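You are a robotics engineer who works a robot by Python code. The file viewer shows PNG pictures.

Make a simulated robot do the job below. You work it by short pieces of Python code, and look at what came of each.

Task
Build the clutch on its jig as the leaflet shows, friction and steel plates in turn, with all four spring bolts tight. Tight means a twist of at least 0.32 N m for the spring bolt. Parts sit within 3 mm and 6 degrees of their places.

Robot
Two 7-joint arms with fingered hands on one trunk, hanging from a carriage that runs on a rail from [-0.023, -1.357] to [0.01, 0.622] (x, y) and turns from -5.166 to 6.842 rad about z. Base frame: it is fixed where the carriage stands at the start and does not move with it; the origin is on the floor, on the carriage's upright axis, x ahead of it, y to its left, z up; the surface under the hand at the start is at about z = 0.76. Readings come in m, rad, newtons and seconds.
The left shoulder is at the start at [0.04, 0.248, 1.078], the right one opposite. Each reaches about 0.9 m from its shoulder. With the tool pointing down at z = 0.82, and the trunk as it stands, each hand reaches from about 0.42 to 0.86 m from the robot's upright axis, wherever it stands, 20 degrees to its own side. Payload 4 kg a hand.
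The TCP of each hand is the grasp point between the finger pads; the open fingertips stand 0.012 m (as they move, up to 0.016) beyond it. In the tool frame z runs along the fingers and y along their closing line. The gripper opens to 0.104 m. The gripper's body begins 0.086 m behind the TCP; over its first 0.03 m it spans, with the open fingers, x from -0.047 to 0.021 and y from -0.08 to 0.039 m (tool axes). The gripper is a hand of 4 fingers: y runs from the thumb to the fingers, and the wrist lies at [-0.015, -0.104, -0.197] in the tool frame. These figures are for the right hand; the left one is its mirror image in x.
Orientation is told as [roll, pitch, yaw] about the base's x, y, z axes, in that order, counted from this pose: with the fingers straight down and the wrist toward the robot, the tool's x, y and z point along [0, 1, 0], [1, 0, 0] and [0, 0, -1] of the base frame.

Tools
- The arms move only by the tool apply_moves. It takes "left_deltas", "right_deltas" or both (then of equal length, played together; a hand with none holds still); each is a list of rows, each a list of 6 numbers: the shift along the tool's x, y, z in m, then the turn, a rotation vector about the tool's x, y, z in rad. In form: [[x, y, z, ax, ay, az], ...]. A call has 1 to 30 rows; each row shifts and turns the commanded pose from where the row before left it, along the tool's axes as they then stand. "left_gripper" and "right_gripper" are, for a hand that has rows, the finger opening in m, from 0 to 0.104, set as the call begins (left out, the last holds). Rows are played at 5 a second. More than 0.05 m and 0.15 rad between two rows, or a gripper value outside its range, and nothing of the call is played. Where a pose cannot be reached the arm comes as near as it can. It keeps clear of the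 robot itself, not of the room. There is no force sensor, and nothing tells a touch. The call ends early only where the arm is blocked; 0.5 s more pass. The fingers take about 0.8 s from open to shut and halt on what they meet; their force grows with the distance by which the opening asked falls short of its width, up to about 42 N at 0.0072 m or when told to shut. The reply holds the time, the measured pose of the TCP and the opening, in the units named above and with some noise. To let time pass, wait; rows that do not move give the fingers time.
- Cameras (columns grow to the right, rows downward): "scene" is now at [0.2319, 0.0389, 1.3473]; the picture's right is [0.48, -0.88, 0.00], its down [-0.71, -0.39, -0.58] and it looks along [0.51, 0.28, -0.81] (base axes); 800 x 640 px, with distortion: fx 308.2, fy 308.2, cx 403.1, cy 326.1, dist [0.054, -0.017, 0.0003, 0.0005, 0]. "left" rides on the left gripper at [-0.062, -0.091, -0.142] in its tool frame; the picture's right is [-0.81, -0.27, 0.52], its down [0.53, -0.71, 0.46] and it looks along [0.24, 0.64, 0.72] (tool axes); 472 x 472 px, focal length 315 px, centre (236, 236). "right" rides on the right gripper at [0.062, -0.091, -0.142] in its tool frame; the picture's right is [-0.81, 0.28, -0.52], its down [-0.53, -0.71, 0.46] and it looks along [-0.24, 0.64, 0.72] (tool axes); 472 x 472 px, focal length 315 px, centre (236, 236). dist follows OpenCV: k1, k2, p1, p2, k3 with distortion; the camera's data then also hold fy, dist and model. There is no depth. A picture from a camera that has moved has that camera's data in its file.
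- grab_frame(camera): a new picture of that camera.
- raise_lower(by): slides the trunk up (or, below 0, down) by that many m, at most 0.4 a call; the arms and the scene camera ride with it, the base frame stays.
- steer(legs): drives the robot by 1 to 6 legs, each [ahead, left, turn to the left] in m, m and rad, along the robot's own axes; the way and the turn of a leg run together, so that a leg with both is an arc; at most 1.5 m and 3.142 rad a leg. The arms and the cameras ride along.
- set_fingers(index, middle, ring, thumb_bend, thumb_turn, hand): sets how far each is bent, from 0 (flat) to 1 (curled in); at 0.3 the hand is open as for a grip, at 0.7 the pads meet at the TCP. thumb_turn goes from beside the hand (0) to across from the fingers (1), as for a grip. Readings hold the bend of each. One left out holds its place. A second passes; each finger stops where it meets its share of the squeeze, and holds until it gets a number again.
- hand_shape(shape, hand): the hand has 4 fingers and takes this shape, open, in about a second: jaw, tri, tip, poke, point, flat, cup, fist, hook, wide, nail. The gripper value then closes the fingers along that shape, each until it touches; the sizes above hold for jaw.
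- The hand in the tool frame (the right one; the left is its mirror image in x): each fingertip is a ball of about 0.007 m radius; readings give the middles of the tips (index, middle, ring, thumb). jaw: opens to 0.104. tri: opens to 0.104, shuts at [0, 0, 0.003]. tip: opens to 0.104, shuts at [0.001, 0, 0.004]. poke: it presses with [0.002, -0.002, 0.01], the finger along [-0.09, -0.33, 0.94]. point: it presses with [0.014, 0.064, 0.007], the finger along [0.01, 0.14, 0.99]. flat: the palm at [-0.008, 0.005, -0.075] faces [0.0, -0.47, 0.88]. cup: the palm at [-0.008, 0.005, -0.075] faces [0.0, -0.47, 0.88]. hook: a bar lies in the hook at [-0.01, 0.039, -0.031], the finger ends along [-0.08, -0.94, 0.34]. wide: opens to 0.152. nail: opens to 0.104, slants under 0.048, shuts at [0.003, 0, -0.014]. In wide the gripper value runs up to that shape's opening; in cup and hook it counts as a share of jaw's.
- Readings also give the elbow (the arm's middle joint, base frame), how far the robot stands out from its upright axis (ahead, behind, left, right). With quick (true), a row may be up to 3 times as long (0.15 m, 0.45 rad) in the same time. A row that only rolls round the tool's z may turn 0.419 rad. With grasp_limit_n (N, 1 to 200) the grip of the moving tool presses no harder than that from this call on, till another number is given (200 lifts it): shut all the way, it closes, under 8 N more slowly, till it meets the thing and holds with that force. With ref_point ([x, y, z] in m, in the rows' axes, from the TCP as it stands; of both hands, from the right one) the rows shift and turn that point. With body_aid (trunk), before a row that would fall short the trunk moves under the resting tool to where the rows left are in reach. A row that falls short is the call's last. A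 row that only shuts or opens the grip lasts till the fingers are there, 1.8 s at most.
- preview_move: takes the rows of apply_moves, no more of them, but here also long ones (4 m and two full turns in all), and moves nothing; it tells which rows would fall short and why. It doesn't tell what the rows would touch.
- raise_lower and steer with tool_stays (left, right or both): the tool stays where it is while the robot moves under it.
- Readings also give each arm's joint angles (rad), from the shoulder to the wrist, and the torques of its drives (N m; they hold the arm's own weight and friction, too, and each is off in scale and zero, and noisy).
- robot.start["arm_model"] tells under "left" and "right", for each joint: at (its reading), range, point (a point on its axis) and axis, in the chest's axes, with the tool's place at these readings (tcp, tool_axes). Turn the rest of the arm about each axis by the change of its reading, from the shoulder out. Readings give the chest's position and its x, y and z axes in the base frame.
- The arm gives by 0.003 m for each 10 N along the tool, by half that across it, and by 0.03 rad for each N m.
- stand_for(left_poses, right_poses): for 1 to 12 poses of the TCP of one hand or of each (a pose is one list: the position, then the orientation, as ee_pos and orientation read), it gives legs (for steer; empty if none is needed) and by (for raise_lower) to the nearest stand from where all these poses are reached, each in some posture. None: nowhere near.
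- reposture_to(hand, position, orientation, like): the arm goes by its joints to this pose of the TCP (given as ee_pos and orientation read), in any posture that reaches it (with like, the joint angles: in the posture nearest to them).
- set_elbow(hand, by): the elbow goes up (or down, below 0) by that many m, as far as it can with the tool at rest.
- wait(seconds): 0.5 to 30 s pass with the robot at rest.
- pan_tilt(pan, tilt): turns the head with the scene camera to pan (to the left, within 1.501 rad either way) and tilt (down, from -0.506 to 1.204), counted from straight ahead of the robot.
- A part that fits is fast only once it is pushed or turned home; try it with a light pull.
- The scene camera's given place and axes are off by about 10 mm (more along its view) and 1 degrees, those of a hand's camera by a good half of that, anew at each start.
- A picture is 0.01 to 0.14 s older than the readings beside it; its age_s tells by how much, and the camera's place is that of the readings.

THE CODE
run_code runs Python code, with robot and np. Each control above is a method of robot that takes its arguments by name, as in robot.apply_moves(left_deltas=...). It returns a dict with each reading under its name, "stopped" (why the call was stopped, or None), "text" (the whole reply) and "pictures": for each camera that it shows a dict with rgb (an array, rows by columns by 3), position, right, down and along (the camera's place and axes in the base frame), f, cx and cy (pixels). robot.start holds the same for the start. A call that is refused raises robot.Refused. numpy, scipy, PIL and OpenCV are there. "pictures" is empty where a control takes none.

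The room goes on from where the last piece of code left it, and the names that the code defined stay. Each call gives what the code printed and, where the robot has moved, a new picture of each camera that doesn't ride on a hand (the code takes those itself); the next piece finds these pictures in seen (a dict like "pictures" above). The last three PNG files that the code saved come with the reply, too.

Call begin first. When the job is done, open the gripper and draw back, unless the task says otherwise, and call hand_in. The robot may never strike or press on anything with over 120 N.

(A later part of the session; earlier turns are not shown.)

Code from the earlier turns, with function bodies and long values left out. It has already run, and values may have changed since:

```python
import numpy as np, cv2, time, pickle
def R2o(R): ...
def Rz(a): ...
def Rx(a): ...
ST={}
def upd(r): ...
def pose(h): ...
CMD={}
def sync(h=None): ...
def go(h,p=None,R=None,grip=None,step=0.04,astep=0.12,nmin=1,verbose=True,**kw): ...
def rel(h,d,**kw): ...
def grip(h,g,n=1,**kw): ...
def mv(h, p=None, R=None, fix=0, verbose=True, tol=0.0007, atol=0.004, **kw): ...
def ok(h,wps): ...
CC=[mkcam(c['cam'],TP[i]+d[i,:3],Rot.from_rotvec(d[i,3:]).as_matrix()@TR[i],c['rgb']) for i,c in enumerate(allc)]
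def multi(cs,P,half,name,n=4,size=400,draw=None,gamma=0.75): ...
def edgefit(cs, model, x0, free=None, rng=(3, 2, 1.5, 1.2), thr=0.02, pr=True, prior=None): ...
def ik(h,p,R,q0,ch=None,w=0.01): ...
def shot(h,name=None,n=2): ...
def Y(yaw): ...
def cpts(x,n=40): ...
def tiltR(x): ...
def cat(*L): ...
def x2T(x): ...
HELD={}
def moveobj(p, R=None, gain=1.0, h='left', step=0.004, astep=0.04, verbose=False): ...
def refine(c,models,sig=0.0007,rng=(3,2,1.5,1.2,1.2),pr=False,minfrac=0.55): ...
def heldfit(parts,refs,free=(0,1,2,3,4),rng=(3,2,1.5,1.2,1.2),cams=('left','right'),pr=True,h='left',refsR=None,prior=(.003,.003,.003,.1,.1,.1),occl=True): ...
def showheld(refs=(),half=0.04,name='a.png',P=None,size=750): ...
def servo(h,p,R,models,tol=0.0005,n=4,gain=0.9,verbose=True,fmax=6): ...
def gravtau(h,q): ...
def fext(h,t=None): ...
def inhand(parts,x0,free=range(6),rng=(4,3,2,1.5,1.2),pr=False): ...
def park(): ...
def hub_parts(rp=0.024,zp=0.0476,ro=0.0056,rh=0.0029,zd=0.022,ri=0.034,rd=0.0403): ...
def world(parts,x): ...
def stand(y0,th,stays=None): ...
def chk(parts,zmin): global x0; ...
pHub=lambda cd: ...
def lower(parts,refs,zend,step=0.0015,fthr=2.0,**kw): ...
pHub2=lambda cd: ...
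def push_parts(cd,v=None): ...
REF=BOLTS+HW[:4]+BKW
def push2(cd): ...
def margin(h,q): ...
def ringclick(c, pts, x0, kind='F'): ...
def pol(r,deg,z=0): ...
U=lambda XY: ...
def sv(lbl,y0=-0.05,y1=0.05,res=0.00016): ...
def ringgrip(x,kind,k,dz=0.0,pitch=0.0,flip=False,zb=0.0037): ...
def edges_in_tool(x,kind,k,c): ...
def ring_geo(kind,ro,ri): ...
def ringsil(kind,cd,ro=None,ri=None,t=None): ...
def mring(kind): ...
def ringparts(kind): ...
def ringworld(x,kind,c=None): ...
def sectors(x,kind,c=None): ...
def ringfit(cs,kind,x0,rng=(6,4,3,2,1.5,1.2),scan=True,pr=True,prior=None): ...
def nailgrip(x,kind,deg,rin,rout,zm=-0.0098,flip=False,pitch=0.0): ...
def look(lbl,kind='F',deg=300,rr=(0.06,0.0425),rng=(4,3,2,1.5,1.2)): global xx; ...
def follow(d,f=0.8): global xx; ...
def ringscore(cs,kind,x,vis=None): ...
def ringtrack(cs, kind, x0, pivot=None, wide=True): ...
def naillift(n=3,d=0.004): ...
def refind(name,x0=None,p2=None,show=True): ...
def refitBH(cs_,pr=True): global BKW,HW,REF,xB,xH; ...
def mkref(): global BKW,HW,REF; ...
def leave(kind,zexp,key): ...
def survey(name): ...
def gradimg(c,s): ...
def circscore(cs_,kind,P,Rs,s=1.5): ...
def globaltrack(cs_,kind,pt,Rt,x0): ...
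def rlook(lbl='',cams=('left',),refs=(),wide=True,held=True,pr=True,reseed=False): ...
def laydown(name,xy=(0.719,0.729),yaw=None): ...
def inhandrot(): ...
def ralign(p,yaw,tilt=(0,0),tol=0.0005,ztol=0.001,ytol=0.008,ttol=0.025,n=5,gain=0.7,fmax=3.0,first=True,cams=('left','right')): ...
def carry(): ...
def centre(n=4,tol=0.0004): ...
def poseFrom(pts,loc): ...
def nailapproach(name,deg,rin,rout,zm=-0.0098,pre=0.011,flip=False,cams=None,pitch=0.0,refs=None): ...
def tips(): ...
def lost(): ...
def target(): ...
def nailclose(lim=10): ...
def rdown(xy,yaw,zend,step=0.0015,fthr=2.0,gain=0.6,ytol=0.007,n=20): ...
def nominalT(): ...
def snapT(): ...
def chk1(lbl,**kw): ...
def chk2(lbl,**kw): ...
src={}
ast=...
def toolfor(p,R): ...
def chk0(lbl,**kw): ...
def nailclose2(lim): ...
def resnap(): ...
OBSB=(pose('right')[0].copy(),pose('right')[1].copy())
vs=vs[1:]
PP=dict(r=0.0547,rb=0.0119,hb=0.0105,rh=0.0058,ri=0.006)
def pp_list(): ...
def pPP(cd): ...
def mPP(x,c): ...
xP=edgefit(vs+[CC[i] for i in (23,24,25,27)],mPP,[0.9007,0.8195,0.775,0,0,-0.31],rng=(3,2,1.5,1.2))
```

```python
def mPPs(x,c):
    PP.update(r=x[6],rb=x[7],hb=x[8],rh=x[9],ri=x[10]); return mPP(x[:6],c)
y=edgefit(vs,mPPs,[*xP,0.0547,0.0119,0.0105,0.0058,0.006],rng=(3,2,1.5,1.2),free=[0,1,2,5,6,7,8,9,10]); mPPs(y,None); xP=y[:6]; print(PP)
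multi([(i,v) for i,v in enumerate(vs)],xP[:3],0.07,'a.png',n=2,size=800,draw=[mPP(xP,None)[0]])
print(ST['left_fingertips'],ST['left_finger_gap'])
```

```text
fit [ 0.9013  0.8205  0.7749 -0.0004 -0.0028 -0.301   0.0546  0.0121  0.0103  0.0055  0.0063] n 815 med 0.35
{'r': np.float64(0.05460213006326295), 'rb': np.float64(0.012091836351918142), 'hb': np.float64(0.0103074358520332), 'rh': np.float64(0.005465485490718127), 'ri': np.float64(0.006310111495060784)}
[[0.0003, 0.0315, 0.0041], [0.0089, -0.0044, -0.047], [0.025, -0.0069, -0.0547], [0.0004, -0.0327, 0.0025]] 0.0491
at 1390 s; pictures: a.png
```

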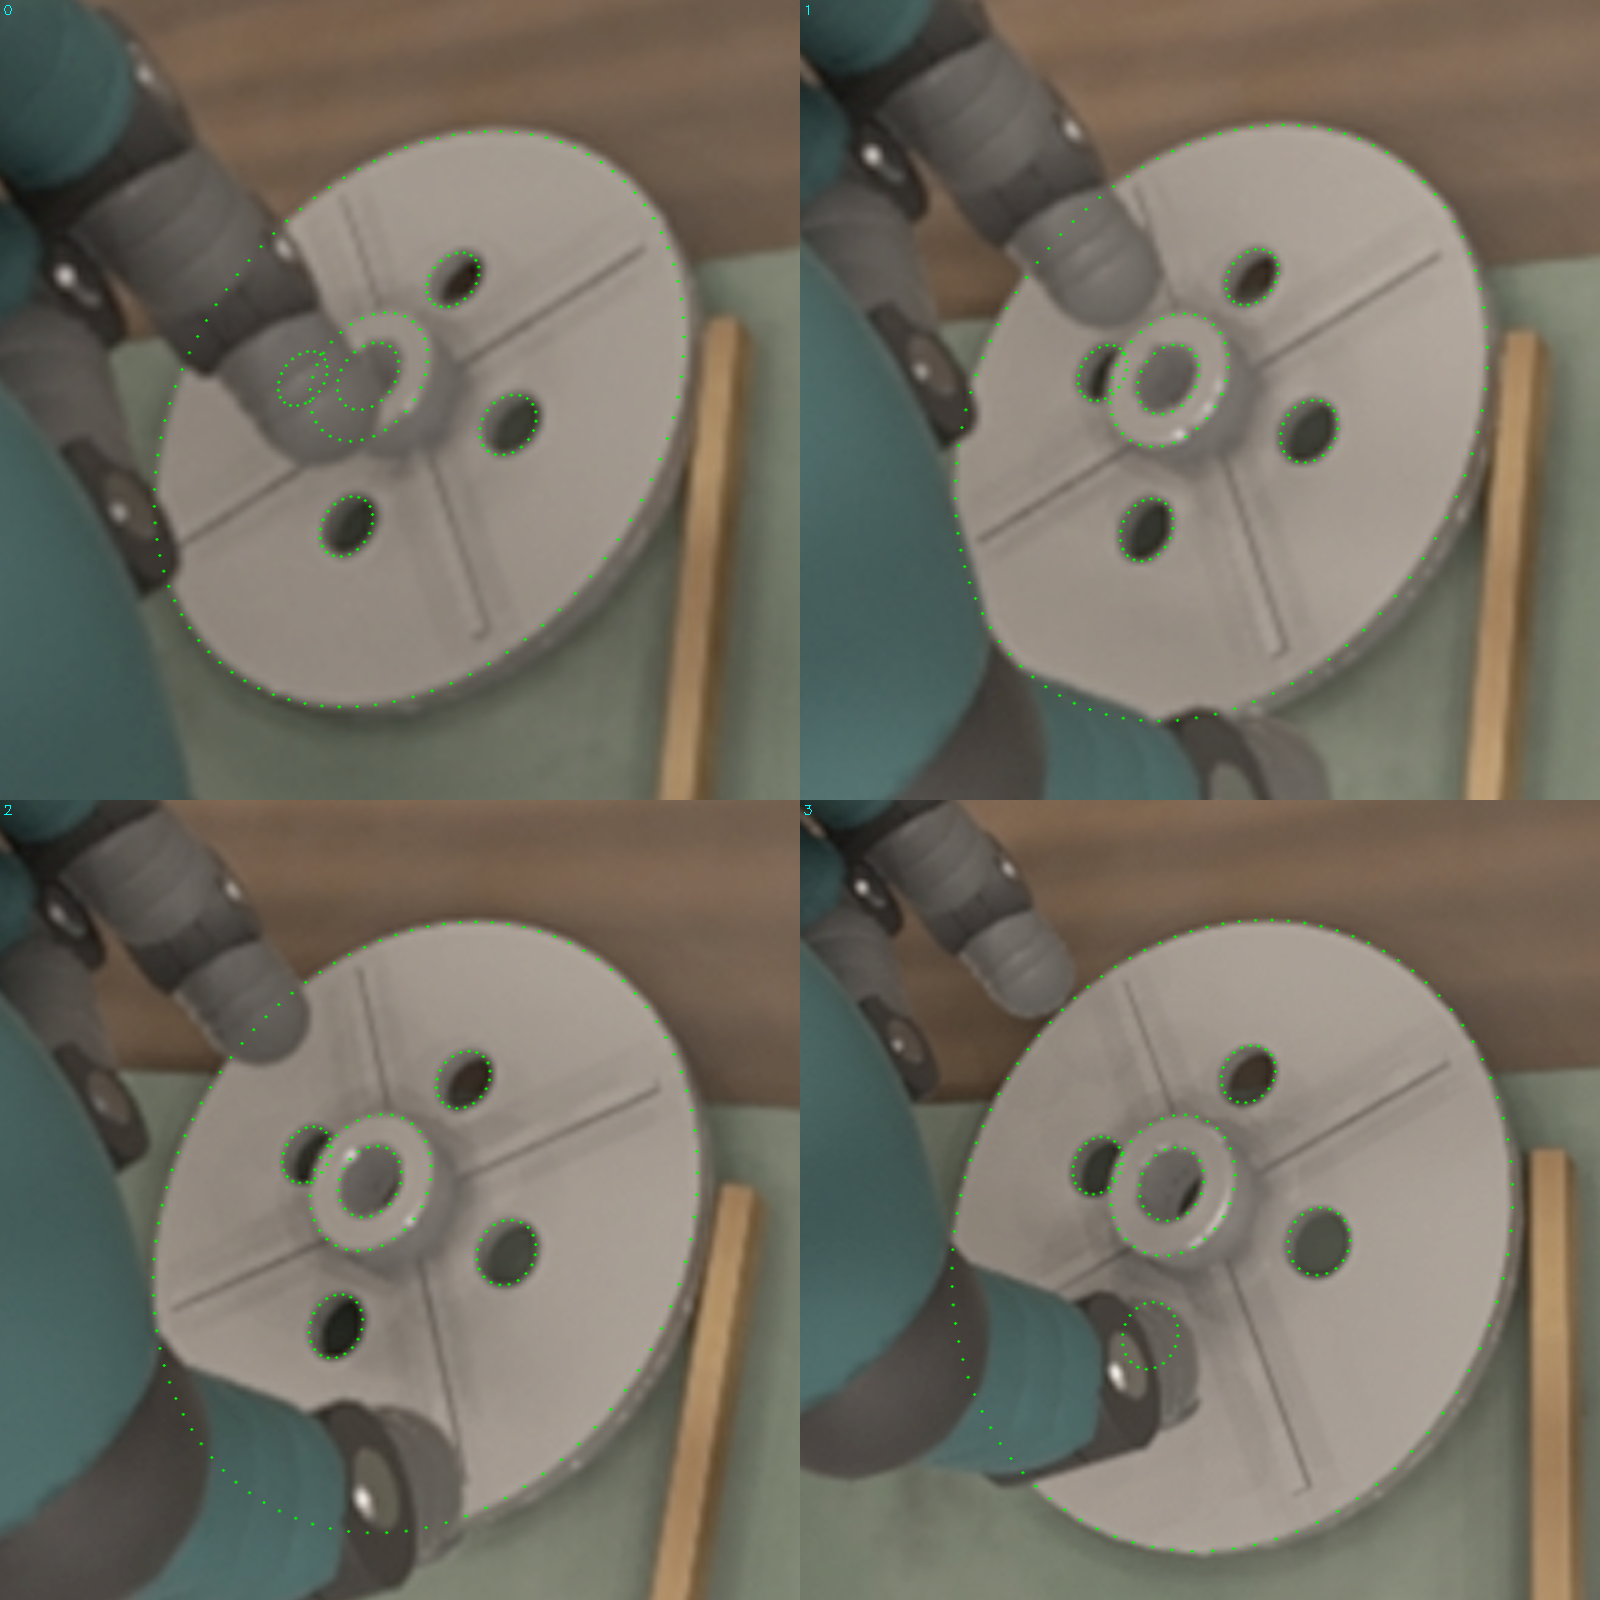

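```python
def ppworld(x):
    R=tiltR(x); L=pp_list(); out=[]
    P,T=L[0]
    for p,t in zip(np.array_split(P,8),np.array_split(T,8)): out.append((x[:3]+p@R.T,t@R.T))
    for P,T in L[1:]: out.append((x[:3]+P@R.T,T@R.T))
    return out
M=ppworld(xP); ywg=xP[5]+np.pi/4
Rg=Y(ywg)@Rx(-0.035); print((Rg@np.array([0,-0.019,0.0025]))[2],(Rg@np.array([0,0.019,0.0041]))[2])
if abs((Rg@np.array([0,-0.019,0.0025]))[2]-(Rg@np.array([0,0.019,0.0041]))[2])>0.001: Rg=Y(ywg)@Rx(0.035)
pg=np.array([xP[0],xP[1],0.783])-Rg@np.array([0,-0.0008,0.0033]); print(pg)
mv('left',pg+[0,0,0.02],Rg,grip=0.035,grasp_limit_n=5,step=0.015)
servo('left',pg+[0,0,0.008],Rg,M,tol=0.0008,n=3,gain=0.7,fmax=3.5)
c=servo('left',pg+[0,0,0.0025],Rg,M,tol=0.0005,n=4,gain=0.6,fmax=3.5)
for i in range(8):
    e=(pg-c['tool'][0])*[1,1,0]; go('left',c['tool'][0]+0.5*e+[0,0,-0.0009],Rg,verbose=False); c=refine(shot('left'),M); CMD['left']=tuple(v.copy() for v in c['tool']); F=fext('left')
    print(np.round((c['tool'][0]-pg)*1000,1),np.round(F,1),tips())
    if F[2]>2.0: break
multi([('L',c)],xP[:3],0.06,'a.png',n=1,size=900,draw=[mPP(xP,None)[0]])
```

```text
-0.0031633331437911087 -0.0034326247688639157
[0.9019 0.8208 0.7863]
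left p [0.9027 0.8198 0.8054] o [ 0.    -0.032  0.479] gap 0.0383 err mm [ 0.8 -1.  -0.9] mrad [-1.  3. -5.] t 1391.3
  servo err mm [ 0.5  0.1 11.2] mrad [-1.  2. -5.] F [-0.5 -0.2  0.3]
  servo err mm [-1.2  1.5  4.1] mrad [-1.  3. -5.] F [ 0.4  0.2 -0.3]
  servo err mm [-0.7  0.1  1.7] mrad [-1.  3.  4.] F [-0.5  0.2  0.6]
  servo err mm [-0.7  0.   1.5] mrad [-1.  3.  3.] F [ 0.7 -0.  -0.5]
  servo err mm [-0.7 -0.   7. ] mrad [-1.  3.  3.] F [ 0.7 -0.  -0.5]
  servo err mm [ 0.3 -0.5  2.9] mrad [-2.  2.  3.] F [ 0.5 -0.4 -0.1]
  servo err mm [ 0.2 -0.3  1.5] mrad [-2.  2.  4.] F [-1.1 -0.   1.3]
  servo err mm [ 0.4 -0.4  1.4] mrad [-2.  2.  4.] F [-1.2 -0.1  2.9]
  servo err mm [1.1 0.4 1.2] mrad [-3.  5.  3.] F [-0.7 -0.5  2.8]
[ 0.7 -0.   4. ] [-2.1 -0.8  6.9] [  0.6  25.2   3.8   0.1 -27.3   2.8]
at 1395 s; pictures: scene, a.png
```

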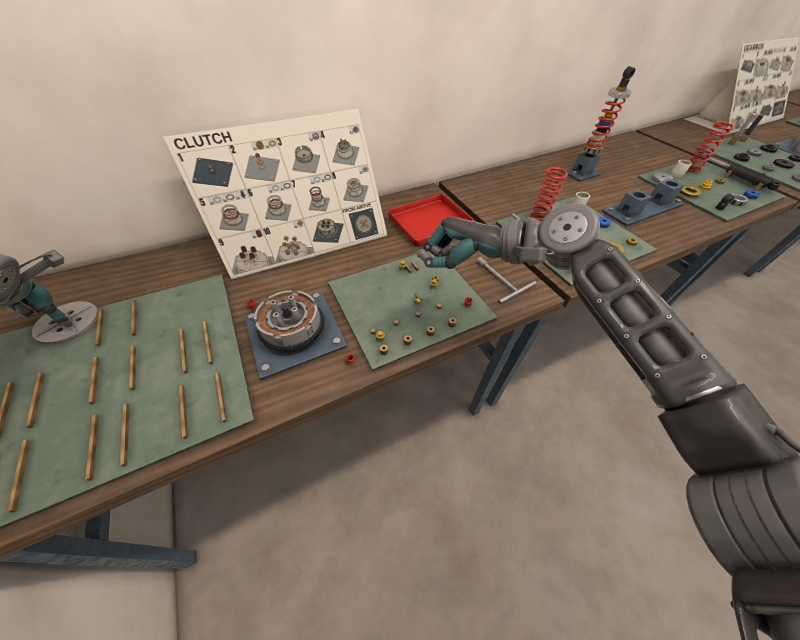

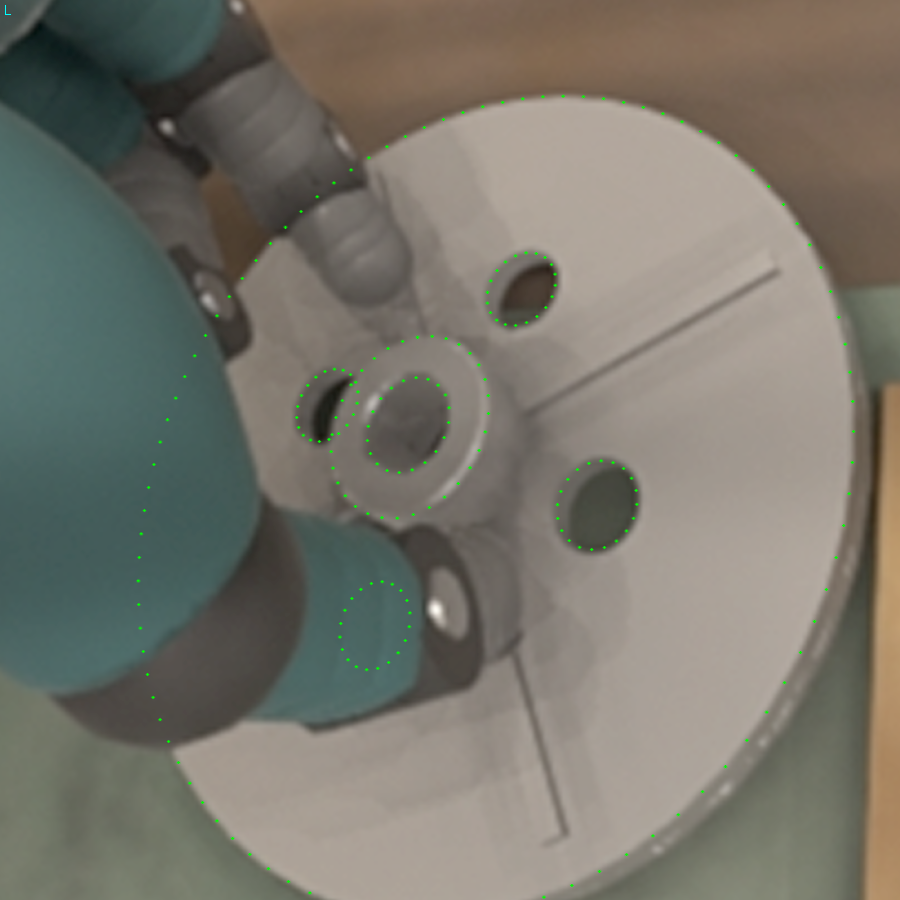

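```python
sync('left'); rel('left',[0,0,0.004],verbose=False); rel('left',[0,0,0.02],verbose=False)
def ppg(yw):
    Rg=Y(yw)@Rx(-0.035)
    if abs((Rg@np.array([0,-0.019,0.0025]))[2]-(Rg@np.array([0,0.019,0.0041]))[2])>0.001: Rg=Y(yw)@Rx(0.035)
    return np.array([xP[0],xP[1],0.783])-Rg@np.array([0,-0.0008,0.0033]),Rg
q0=np.array(ST['left_joint angles'])
for yw in (xP[5],xP[5]+np.pi/2):
    pg,Rg=ppg(yw); q,e=ik('left',pg,Rg,q0); print(yw,ok('left',[(pg+[0,0,0.025],Rg),(pg,Rg)]),np.round(q,2),e)
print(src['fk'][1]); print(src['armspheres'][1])
```

```text
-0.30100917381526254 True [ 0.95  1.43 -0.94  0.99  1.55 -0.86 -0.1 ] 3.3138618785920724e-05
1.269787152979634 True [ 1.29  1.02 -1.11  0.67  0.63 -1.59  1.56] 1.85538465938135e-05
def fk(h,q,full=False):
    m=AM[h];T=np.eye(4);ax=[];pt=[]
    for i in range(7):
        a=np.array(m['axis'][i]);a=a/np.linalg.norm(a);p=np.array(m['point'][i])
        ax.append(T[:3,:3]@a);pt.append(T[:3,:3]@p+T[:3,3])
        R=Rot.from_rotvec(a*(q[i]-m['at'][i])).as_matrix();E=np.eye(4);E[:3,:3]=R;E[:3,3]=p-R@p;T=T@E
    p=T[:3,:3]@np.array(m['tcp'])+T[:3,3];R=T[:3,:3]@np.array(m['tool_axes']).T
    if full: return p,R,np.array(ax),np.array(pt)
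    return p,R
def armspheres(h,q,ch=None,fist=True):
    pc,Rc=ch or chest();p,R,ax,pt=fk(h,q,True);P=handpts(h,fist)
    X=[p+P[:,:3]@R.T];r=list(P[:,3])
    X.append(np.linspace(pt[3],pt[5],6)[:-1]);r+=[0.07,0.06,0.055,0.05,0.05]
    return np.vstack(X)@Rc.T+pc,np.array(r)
at 1397 s; pictures: scene
```

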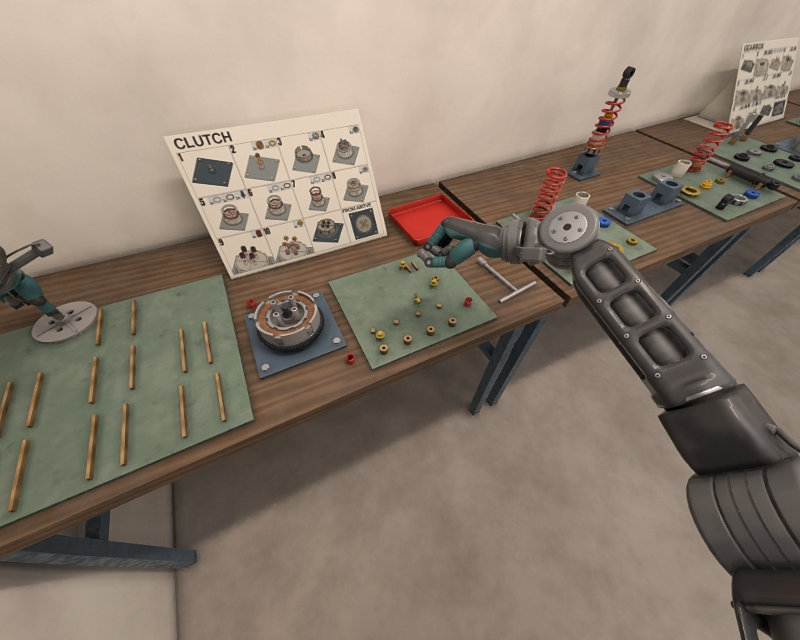

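```python
pg,Rg=ppg(xP[5]+np.pi/2)
mv('left',pg+[0,0,0.025],Rg,grip=0.031,grasp_limit_n=5,step=0.015,astep=0.08); print(ST['left_elbow'])
c=shot('left'); vs.append(c); xP=edgefit(vs,mPP,xP,rng=(3,2,1.5,1.2),free=[0,1,2,5]); M=ppworld(xP); pg,Rg=ppg(xP[5]+np.pi/2)
servo('left',pg+[0,0,0.014],Rg,M,tol=0.0008,n=3,gain=0.7,fmax=3.5)
c=servo('left',pg+[0,0,0.004],Rg,M,tol=0.0006,n=4,gain=0.6,fmax=3.5)
for i in range(9):
    e=(pg-c['tool'][0])*[1,1,0]; go('left',c['tool'][0]+0.5*e+[0,0,-0.0009],Rg,verbose=False); c=refine(shot('left'),M); CMD['left']=tuple(v.copy() for v in c['tool']); F=fext('left')
    print(np.round((c['tool'][0]-pg)*1000,1),np.round(F,1),tips())
    if F[2]>1.8 or c['tool'][0][2]<pg[2]-0.0015: break
multi([('L',c)],xP[:3],0.06,'a.png',n=1,size=900,draw=[mPP(xP,None)[0]])
```

```text
left p [0.9021 0.8199 0.812 ] o [-0.002 -0.036  1.273] gap 0.0294 err mm [ 0.6 -1.3  0.7] mrad [ 0. -2.  3.] t 1399.0
[0.5078, 0.7992, 0.9886]
fit [ 0.9018  0.821   0.7739 -0.0004 -0.0028 -0.3021] n 1008 med 0.39
  servo err mm [-0.6 -0.1 11.5] mrad [-0. -2.  5.] F [ 0.4 -0.3 -0.2]
  servo err mm [-0.5 -0.   3.3] mrad [ 2. -1.  4.] F [-0.   0.2 -1. ]
  servo err mm [-0.6  2.4 -0.2] mrad [ 1. -1.  4.] F [-0.2  0.1  0.5]
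  servo err mm [0.7 0.6 0. ] mrad [ 1. -1.  3.] F [ 0.  -0.1 -0.1]
  servo err mm [ 0.7  0.6 10. ] mrad [ 1. -1.  3.] F [ 0.  -0.1 -0.1]
  servo err mm [ 0.1 -0.9  5.6] mrad [ 1. -1.  2.] F [ 0.3 -0.2  0.1]
  servo err mm [-0.8 -0.7  2.7] mrad [ 1. -3.  3.] F [0.3 0.  0.2]
  servo err mm [ 0.1  0.2 -0.1] mrad [ 2. -1.  3.] F [-0.3 -0.4  0.4]
[0.4 0.3 3.1] [-0.3  0.1  0.7] [  0.2  23.7   3.8  -0.3 -23.1   2.7]
[0.4 0.  2.1] [ 0.1 -0.1  0.2] [  0.2  23.7   3.8  -0.3 -23.1   2.7]
[ 0.6 -0.7  1.8] [ 0.5 -0.5 -0.1] [  0.2  23.7   3.8  -0.3 -23.1   2.7]
[-0.5 -0.2  0.8] [0.3 0.  0.4] [  0.2  23.7   3.8  -0.3 -23.1   2.7]
[-0.5 -0.2 -0.4] [-0.2  0.2  0.7] [  0.2  23.7   3.8  -0.3 -23.1   2.7]
[-0.1  0.9 -1.5] [-0.   0.5 -0. ] [  0.2  23.7   3.8  -0.3 -23.1   2.7]
at 1406 s; pictures: scene, a.png
```

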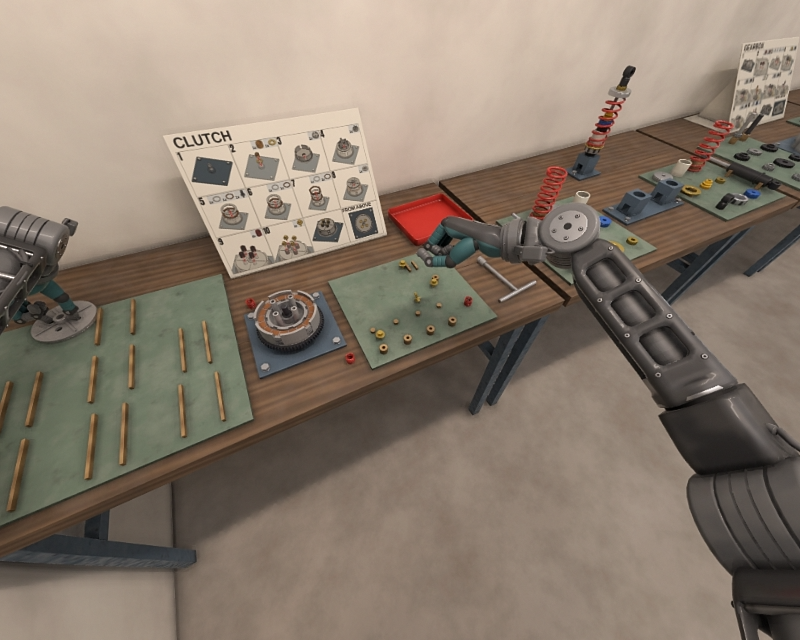

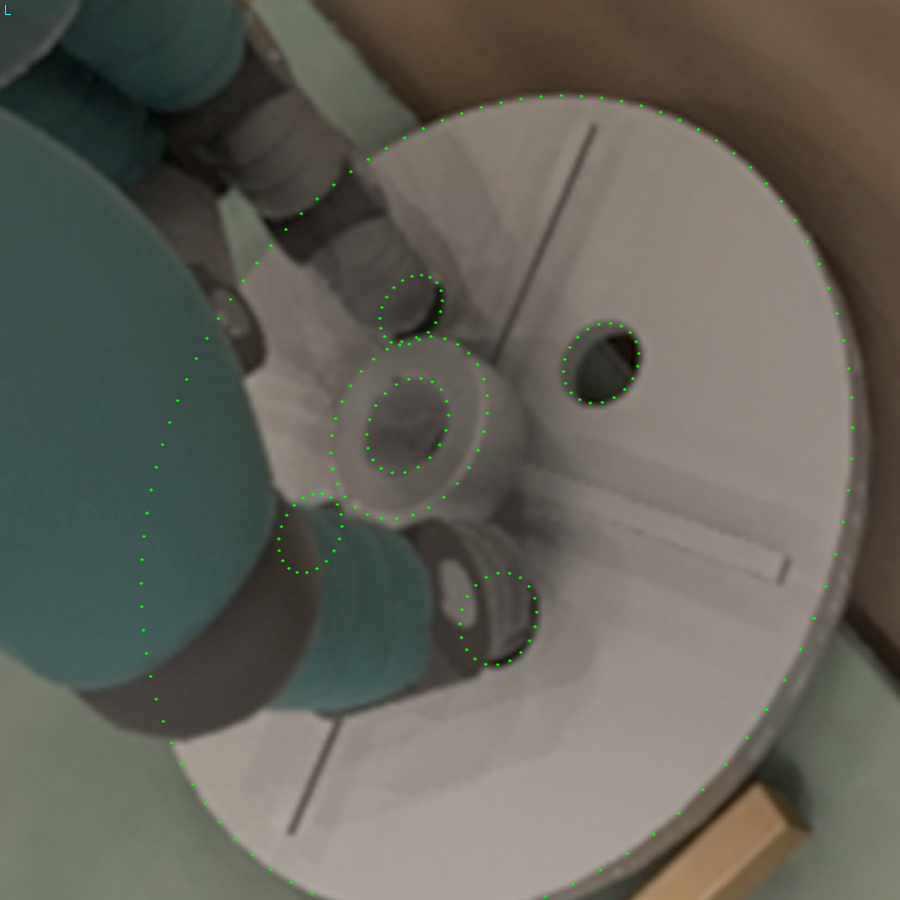

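```python
def setheld(x,c):
    p,R=x2T(x); pt,Rt=c['tool']; HELD['T']=(Rt.T@(p-pt),Rt.T@R); HELD['x']=np.array(x,float); HELD['cs']=[c]
def ppl(lbl,refs=(),cams=('left',)):
    x=heldfit(pPP,refs,free=range(6),cams=cams,pr=False)
    print(lbl,'x',np.round(x,4),'inhand',np.round(HELD['T'][0]*1000,1),np.round(HELD['T'][1][:,2],3),'gap',ST['left_finger_gap'],tips(),'F',np.round(fext('left'),1),'t',ST['time_s']); return x
setheld(xP,c)
grip('left',0.024,n=2,verbose=False,grasp_limit_n=5); ppl('24')
grip('left',0.0,n=3,verbose=False,grasp_limit_n=8); ppl('8N')
grip('left',0.0,n=2,verbose=False,grasp_limit_n=14); ppl('14N'); sync('left')
for d in (0.003,0.003,0.005):
    rel('left',[0,0,d],verbose=False,step=0.003); ppl('lift')
upd(robot.wait(seconds=2)); ppl('wait')
showheld(half=0.06,size=900)
```

```text
24 x [ 0.9009  0.8216  0.7738  0.0002 -0.005  -0.3027] inhand [ 0.2 -0.1 11.4] [ 0.004  0.026 -1.   ] gap 0.0217 [  0.2  16.6   3.9  -0.1 -18.9   3.8] F [ 0.9 -1.1  2.5] t 1407.8
8N x [ 0.9003  0.822   0.7747  0.0003 -0.0054 -0.3254] inhand [-0.  -0.4 11.4] [ 0.006  0.028 -1.   ] gap 0.0213 [ -1.3  16.3   4.4  -0.5 -18.5   2.6] F [-0.5  0.1  2.2] t 1408.8
14N x [ 0.9007  0.822   0.7753 -0.     -0.0019 -0.3243] inhand [ 0.2 -0.3 11.4] [ 0.003  0.028 -1.   ] gap 0.0204 [ -0.1  15.5   3.6  -0.3 -17.6   3.3] F [-0.6  0.1  2.6] t 1409.7
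lift x [ 0.901   0.8217  0.7758  0.0071 -0.0238 -0.3258] inhand [ 0.1 -0.2 11.9] [ 0.023  0.014 -1.   ] gap 0.0204 [ -0.3  16.1   3.   -0.3 -17.6   3.3] F [ 0.2 -0.4 -0.5] t 1410.4
lift x [ 0.9015  0.8225  0.7793  0.0048 -0.0402 -0.3156] inhand [ 0.  -0.1 11.9] [ 0.04   0.012 -0.999] gap 0.0207 [ -0.2  15.8   3.9  -0.3 -17.6   3.3] F [ 0.  -0.  -1.5] t 1411.5
lift x [ 0.9016  0.8213  0.7859 -0.0223 -0.0882 -0.3421] inhand [-0.8 -0.2 11.7] [ 0.093  0.023 -0.995] gap 0.0212 [ -0.3  15.7   2.8  -0.4 -16.9   3.1] F [ 0.3  0.5 -1.6] t 1412.4
wait x [ 0.9017  0.8213  0.7857 -0.0345 -0.0968 -0.3252] inhand [-0.7 -0.  11.8] [ 0.104  0.032 -0.994] gap 0.0205 [ -0.3  16.2   4.3  -0.4 -16.9   3.1] F [ 0.2 -0.1 -1.3] t 1414.4
at 1414 s; pictures: scene, a.png
```

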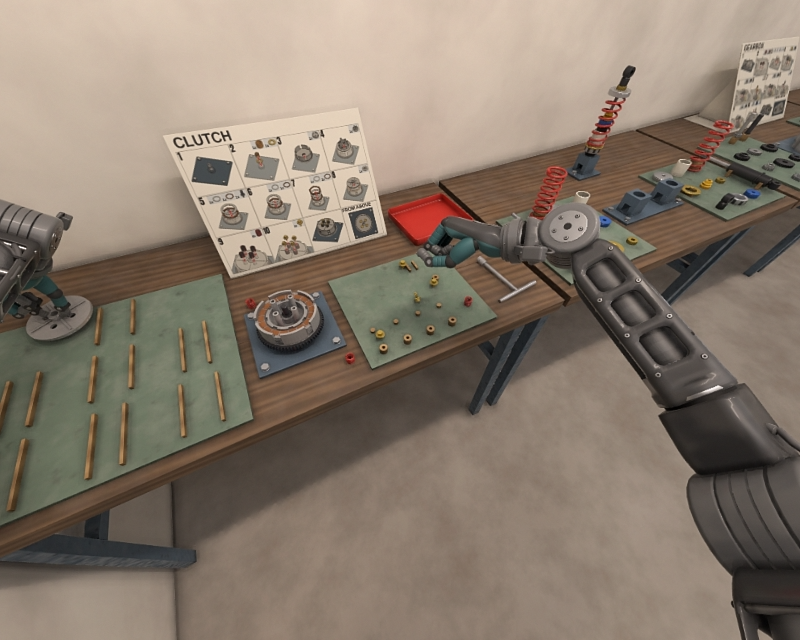

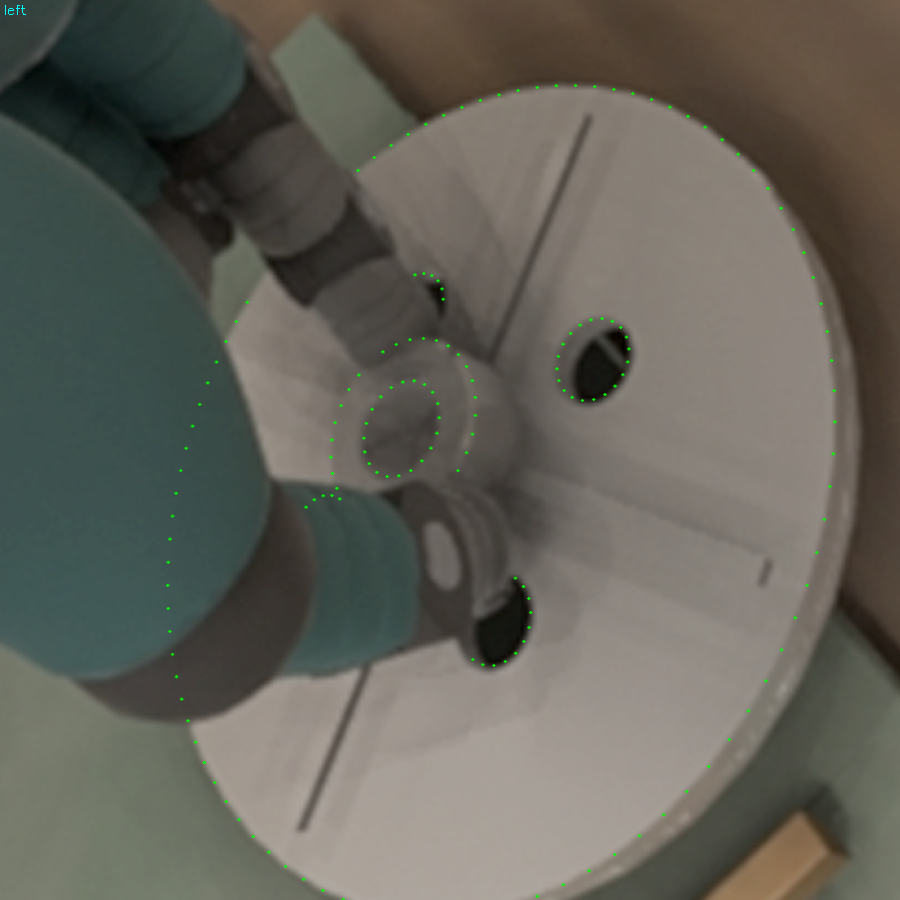

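```python
for i in range(2): upd(robot.wait(seconds=2)); ppl('wait')
grip('left',0.0,n=2,verbose=False,grasp_limit_n=9); ppl('9N')
for i in range(3): upd(robot.wait(seconds=2)); ppl('wait')
showheld(half=0.06,size=900)
```

```text
wait x [ 0.9016  0.8213  0.7857 -0.0343 -0.0961 -0.3249] inhand [-0.7 -0.  11.9] [ 0.104  0.032 -0.994] gap 0.0205 [ -0.3  16.2   4.3  -0.4 -16.9   3.1] F [ 0.1  0.1 -1.3] t 1416.4
wait x [ 0.9022  0.8211  0.7858 -0.0417 -0.1099 -0.2869] inhand [-1.4 -0.1 11.8] [ 0.119  0.035 -0.992] gap 0.0207 [ -0.3  16.2   4.3  -1.2 -17.4   2. ] F [-0.1 -0.3 -0.9] t 1418.4
9N x [ 0.9016  0.8206  0.7858 -0.0128 -0.083  -0.3191] inhand [-0.9 -0.7 11.8] [ 0.085  0.015 -0.996] gap 0.0213 [ -0.2  14.7   2.9  -1.4 -17.6   2.4] F [ 0.2  0.1 -1.5] t 1419.1
wait x [ 0.9015  0.8212  0.7856 -0.013  -0.075  -0.3016] inhand [-0.6 -0.2 12. ] [ 0.077  0.018 -0.997] gap 0.02 [ -0.9  15.6   3.5  -0.3 -17.3   2.6] F [ 0.2 -0.  -1. ] t 1421.1
wait x [ 0.9011  0.8206  0.7858 -0.0085 -0.0734 -0.3277] inhand [-0.4 -0.9 11.8] [ 0.074  0.014 -0.997] gap 0.021 [  0.4  15.6   2.5  -0.2 -18.3   3.4] F [ 0.2 -0.1 -1.3] t 1423.1
wait x [ 0.901   0.8206  0.7858 -0.0079 -0.0719 -0.3272] inhand [-0.4 -0.9 11.8] [ 0.073  0.014 -0.997] gap 0.021 [  0.4  15.6   2.5  -0.2 -18.3   3.4] F [ 0.4  0.1 -1.3] t 1425.1
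at 1425 s; pictures: scene, a.png
```

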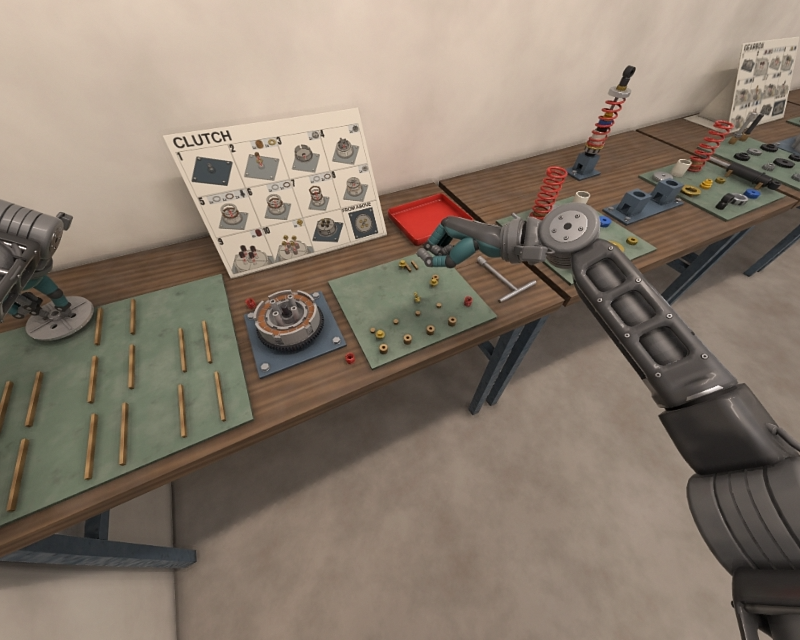

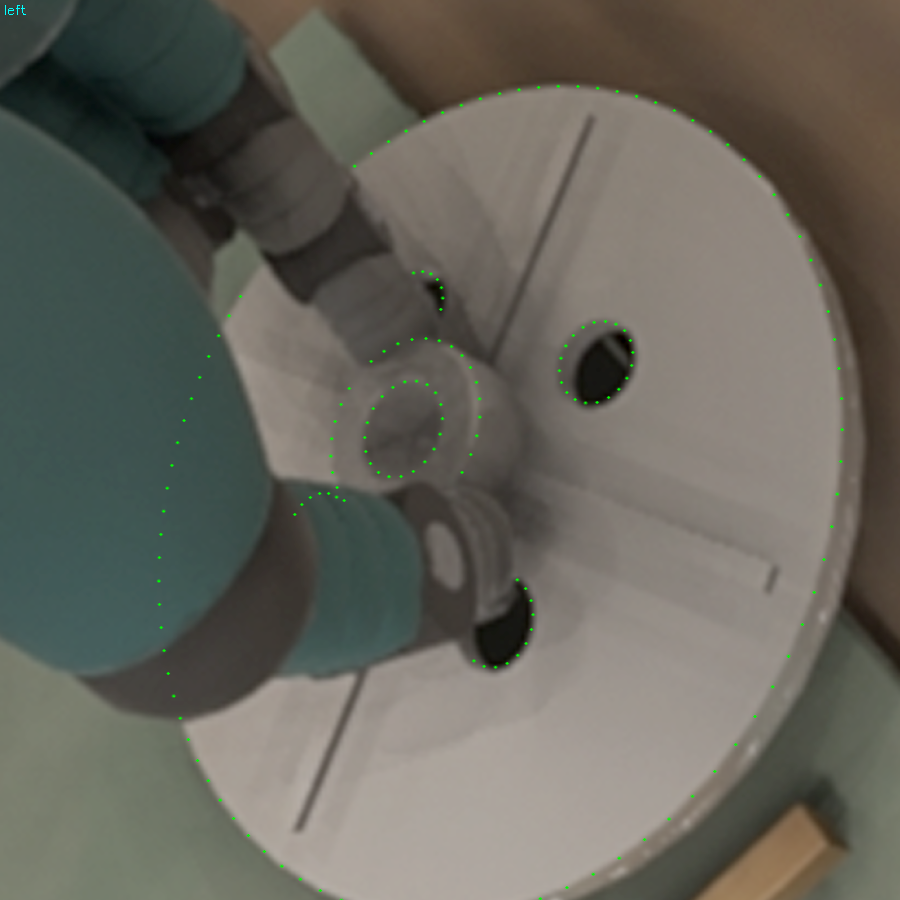

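```python
sync('left'); rel('left',[0,0,0.018],step=0.006,verbose=False); ppl('up')
p0,R0=CMD['left']
for p,dy in (([0.86,0.74,0.818],-0.15),([0.81,0.66,0.818],-0.35),([0.77,0.61,0.818],-0.55)):
    go('left',p,Rz(dy)@R0,step=0.014,astep=0.05,verbose=False); x=ppl('carry'); print(ST['left_elbow'])
    if ST['left_finger_gap']<0.017 or HELD['T'][0][2]>0.0135: raise RuntimeError('slip')
stand(0.42,-0.38,stays='left'); sync('left'); ppl('st1'); print(ST['left_elbow'])
stand(0.28,-0.04,stays='left'); sync('left'); sync('right'); ppl('st2'); print(ST['left_elbow'])
showheld(half=0.08,size=900)
```

```text
up x [ 0.9018  0.8221  0.8037 -0.0079 -0.0746 -0.3273] inhand [-0.3 -0.9 11.8] [ 0.074  0.013 -0.997] gap 0.0208 [  0.4  15.6   2.5  -0.2 -18.3   3.4] F [-0.3 -0.2 -1. ] t 1426.1
left p [0.8602 0.7372 0.8156] o [ 0.003 -0.031  1.122] gap 0.0204 err mm [ 0.2 -2.8 -2.4] mrad [  18.  -28. 1272.] t 1427.9
Traceback (most recent call last):
  File "code233", line 4, in <module>
    go('left',p,Rz(dy)@R0,step=0.014,astep=0.05,verbose=False); x=ppl('carry'); print(ST['left_elbow'])
    ~~^^^^^^^^^^^^^^^^^^^^^^^^^^^^^^^^^^^^^^^^^^^^^^^^^^^^^^^^
RuntimeError: far off
at 1428 s; pictures: scene
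```

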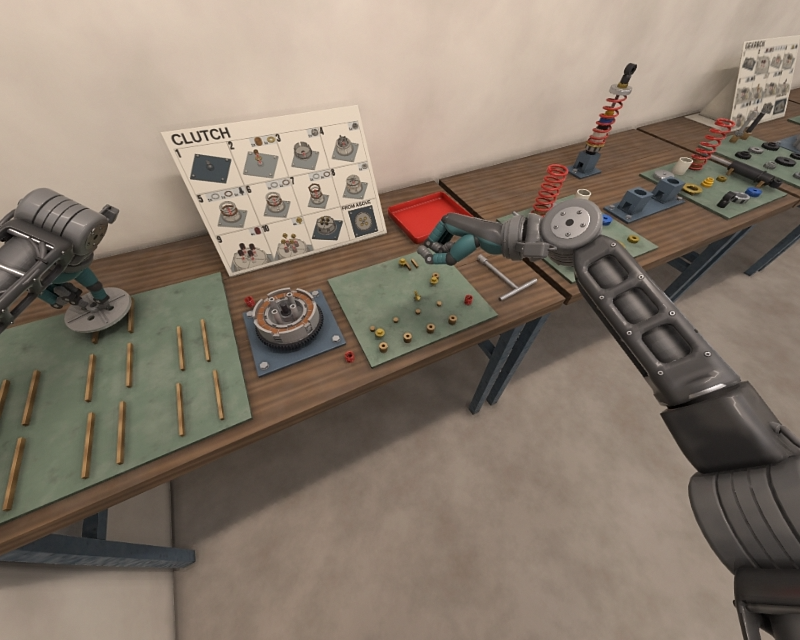

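```python
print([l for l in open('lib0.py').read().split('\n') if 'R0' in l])
Rgrab=R0.copy()
R0=np.array([[0,1,0],[1,0,0],[0,0,-1.]]).T
sync('left'); sync('right'); print(R2o(pose('left')[1]),ST['left_orientation']); ppl('now')
import builtins
glob_names=set()
for i in range(27):
    for n in ast.parse(open(f'lib{i}.py').read()).body:
        if isinstance(n,ast.Assign):
            for t in n.targets:
                for m in ast.walk(t):
                    if isinstance(m,ast.Name): glob_names.add(m.id)
print(sorted(glob_names))
```

```text
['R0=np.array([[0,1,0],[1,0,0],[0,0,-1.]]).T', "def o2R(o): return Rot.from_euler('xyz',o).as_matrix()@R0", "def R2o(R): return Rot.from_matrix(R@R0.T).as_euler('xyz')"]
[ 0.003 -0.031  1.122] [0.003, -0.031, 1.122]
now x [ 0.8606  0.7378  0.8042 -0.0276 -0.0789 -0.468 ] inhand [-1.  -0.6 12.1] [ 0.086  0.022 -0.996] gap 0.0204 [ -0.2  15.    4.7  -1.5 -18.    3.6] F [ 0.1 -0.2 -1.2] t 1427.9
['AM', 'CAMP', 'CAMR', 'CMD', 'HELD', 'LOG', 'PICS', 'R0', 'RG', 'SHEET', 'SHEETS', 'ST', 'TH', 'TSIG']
at 1428 s; pictures: none, as the robot has not moved
```

```python
for p,dy in (([0.81,0.66,0.818],-0.35),([0.77,0.61,0.818],-0.55)):
    go('left',p,Rz(dy)@Rgrab,step=0.014,astep=0.05,verbose=False); x=ppl('carry'); print(ST['left_elbow'])
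    if ST['left_finger_gap']<0.017 or HELD['T'][0][2]>0.0135: raise RuntimeError('slip')
stand(0.42,-0.38,stays='left'); sync('left'); ppl('st1'); print(ST['left_elbow'])
stand(0.28,-0.04,stays='left'); sync('left'); sync('right'); ppl('st2'); print(ST['left_elbow'])
showheld(half=0.08,size=900)
```

```text
carry x [ 0.8096  0.6625  0.8057 -0.0442 -0.0625 -0.6728] inhand [-1.  -0.6 12.2] [ 0.08   0.023 -0.997] gap 0.0204 [ -0.2  15.    4.7  -1.5 -18.    3.6] F [ 0.8  0.2 -1.8] t 1429.7
[0.4938, 0.8431, 0.979]
carry x [ 0.7691  0.6147  0.8063 -0.0481 -0.049  -0.8846] inhand [-0.5 -0.5 12.3] [ 0.075  0.025 -0.997] gap 0.0204 [ -0.2  15.    4.7   0.3 -18.3   3.7] F [ 0.6 -0.4 -1.4] t 1431.1
[0.49, 0.8508, 0.9773]
[] None [0.0068, 0.42, 1.0139] [0.0082, 0.4223, -0.373] [0.7688, 0.6187, 0.8188] [0.6481, 0.2241, 0.9331]
st1 x [ 0.7694  0.6192  0.8064 -0.043  -0.046  -0.8549] inhand [-1.  -0.5 12.4] [ 0.069  0.021 -0.997] gap 0.0203 [ -0.2  15.    4.7  -0.9 -17.3   3.2] F [-0.1  0.2 -1.1] t 1437.0
[0.4181, 0.794, 0.967]
[] None [0.0045, 0.2802, 1.0138] [0.0025, 0.2844, -0.038] [0.767, 0.6227, 0.8195] [0.6751, 0.3066, 0.9318]
st2 x [ 0.7679  0.6224  0.8066 -0.0368 -0.0521 -0.8429] inhand [-0.7 -0.6 12.4] [ 0.065  0.013 -0.998] gap 0.0204 [ -0.6  14.7   3.2  -0.9 -17.3   3.2] F [-0.2 -0.3 -0.8] t 1443.4
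[0.3427, 0.6711, 0.9732]
at 1443 s; pictures: scene, a.png
```

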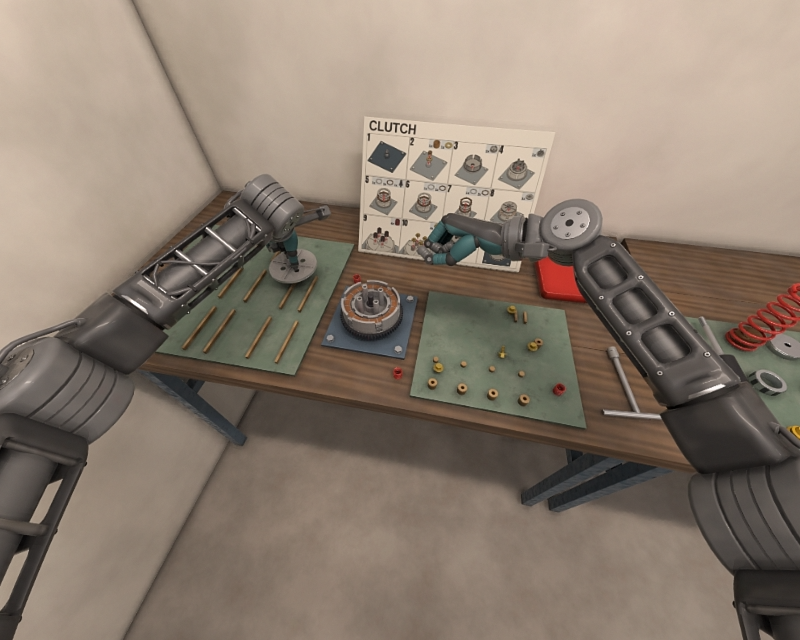

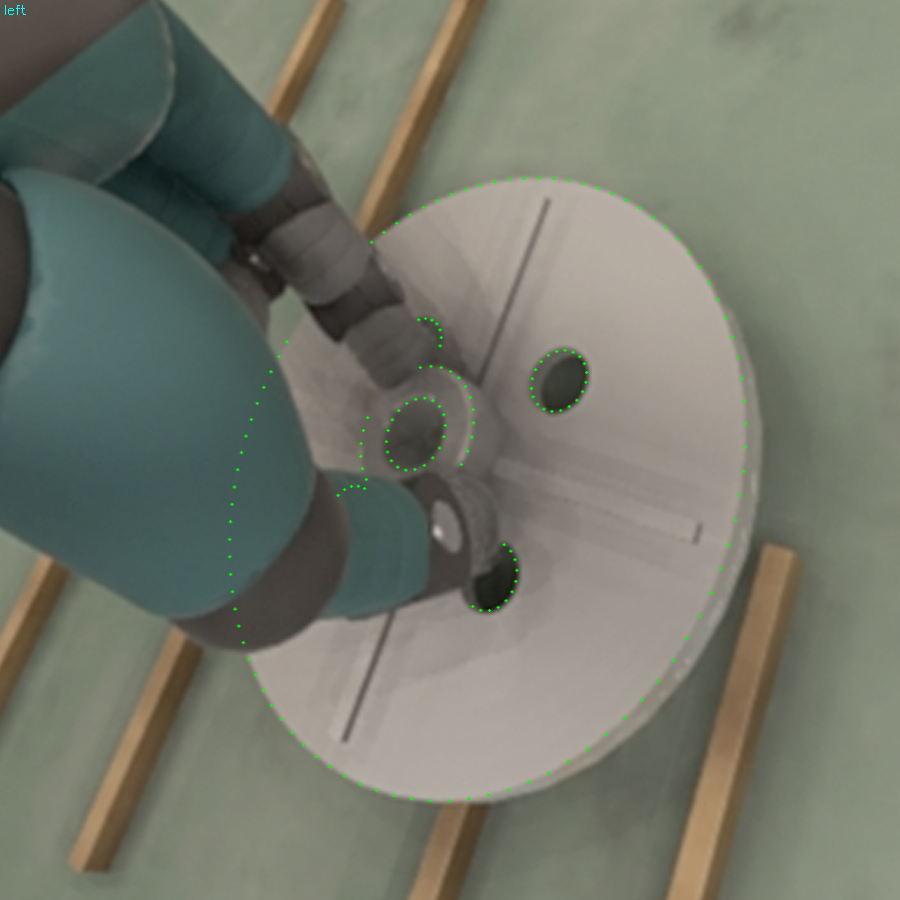

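```python
moveobj([0.719,0.597,0.800],None,step=0.012); ppl('over')
for z in (0.790,0.786,0.7835,0.782):
    x=HELD['x']; moveobj([0.719,0.597,z],None,step=0.004); x=ppl('dn')
    if fext('left')[2]>0.8: break
grip('left',0.033,n=2,verbose=False,grasp_limit_n=5); x=ppl('open'); sync('left'); rel('left',[0,0,0.04],step=0.01,verbose=False)
vs=[shot('left')]; xP=x.copy(); xP[3:5]=0
mv('left',[0.70,0.60,0.85],Y(0.0),verbose=False); vs.append(shot('left'))
mv('left',[0.705,0.615,0.84],Y(-0.85),verbose=False); vs.append(shot('left'))
print(ok('right',[OBSB])); mv('right',OBSB[0]+[-0.004,0,0.004],OBSB[1],step=0.03); vs.append(shot('right'))
vs=[refine(v,REF) for v in vs]
xP=edgefit(vs,mPP,xP,rng=(4,3,2,1.5,1.2))
multi([(i,v) for i,v in enumerate(vs)],xP[:3],0.07,'a.png',n=2,size=800,draw=[mPP(xP,None)[0]])
```

```text
over x [ 0.7179  0.5988  0.7984 -0.0333 -0.0488 -0.887 ] inhand [ 0.1 -0.8 12.4] [ 0.06   0.014 -0.998] gap 0.0207 [ -0.6  14.7   3.2   0.7 -17.8   3.2] F [ 0.8  0.3 -1.9] t 1444.8
dn x [ 0.7209  0.5957  0.7917 -0.0341 -0.0547 -0.8554] inhand [-0.5 -1.  12.3] [ 0.065  0.01  -0.998] gap 0.0208 [ -0.6  14.7   3.2   0.5 -18.3   2.9] F [ 0.5  0.  -1.5] t 1445.9
dn x [ 0.7185  0.5969  0.7859 -0.0345 -0.0558 -0.8548] inhand [-0.5 -1.  12.2] [ 0.066  0.009 -0.998] gap 0.0208 [ -0.6  14.7   3.2   0.5 -18.3   2.9] F [ 0.2 -0.4 -1.4] t 1446.7
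dn x [ 0.7193  0.597   0.785  -0.0243 -0.0451 -0.8558] inhand [-0.4 -1.  12.2] [ 0.052  0.01  -0.999] gap 0.0208 [ -0.6  14.7   3.2   0.5 -18.3   2.9] F [-0.1 -0.  -1.1] t 1447.5
dn x [ 0.718   0.5972  0.7834  0.0024 -0.0036 -0.851 ] inhand [-0.  -1.1 12.4] [ 0.004  0.024 -1.   ] gap 0.0208 [ -0.6  14.7   3.2   0.5 -18.3   2.9] F [ 1.  -0.1 -0.5] t 1448.0
open x [ 0.7181  0.5974  0.7832 -0.0031  0.0001 -0.8507] inhand [-0.  -1.  12.5] [ 0.006  0.03  -1.   ] gap 0.0351 [ -0.2  24.2   3.6  -0.2 -24.1   2.7] F [ 0.2  0.1 -0.1] t 1449.8
True
right p [0.7127 0.3192 0.8467] o [ 0.605 -0.393  0.747] gap 0.0001 err mm [ 0.2 -1.5 -0.8] mrad [3. 1. 1.] t 1456.5
fit [ 0.7179  0.5972  0.7825 -0.0019  0.0004 -0.8572] n 865 med 0.22
at 1457 s; pictures: scene, a.png
```

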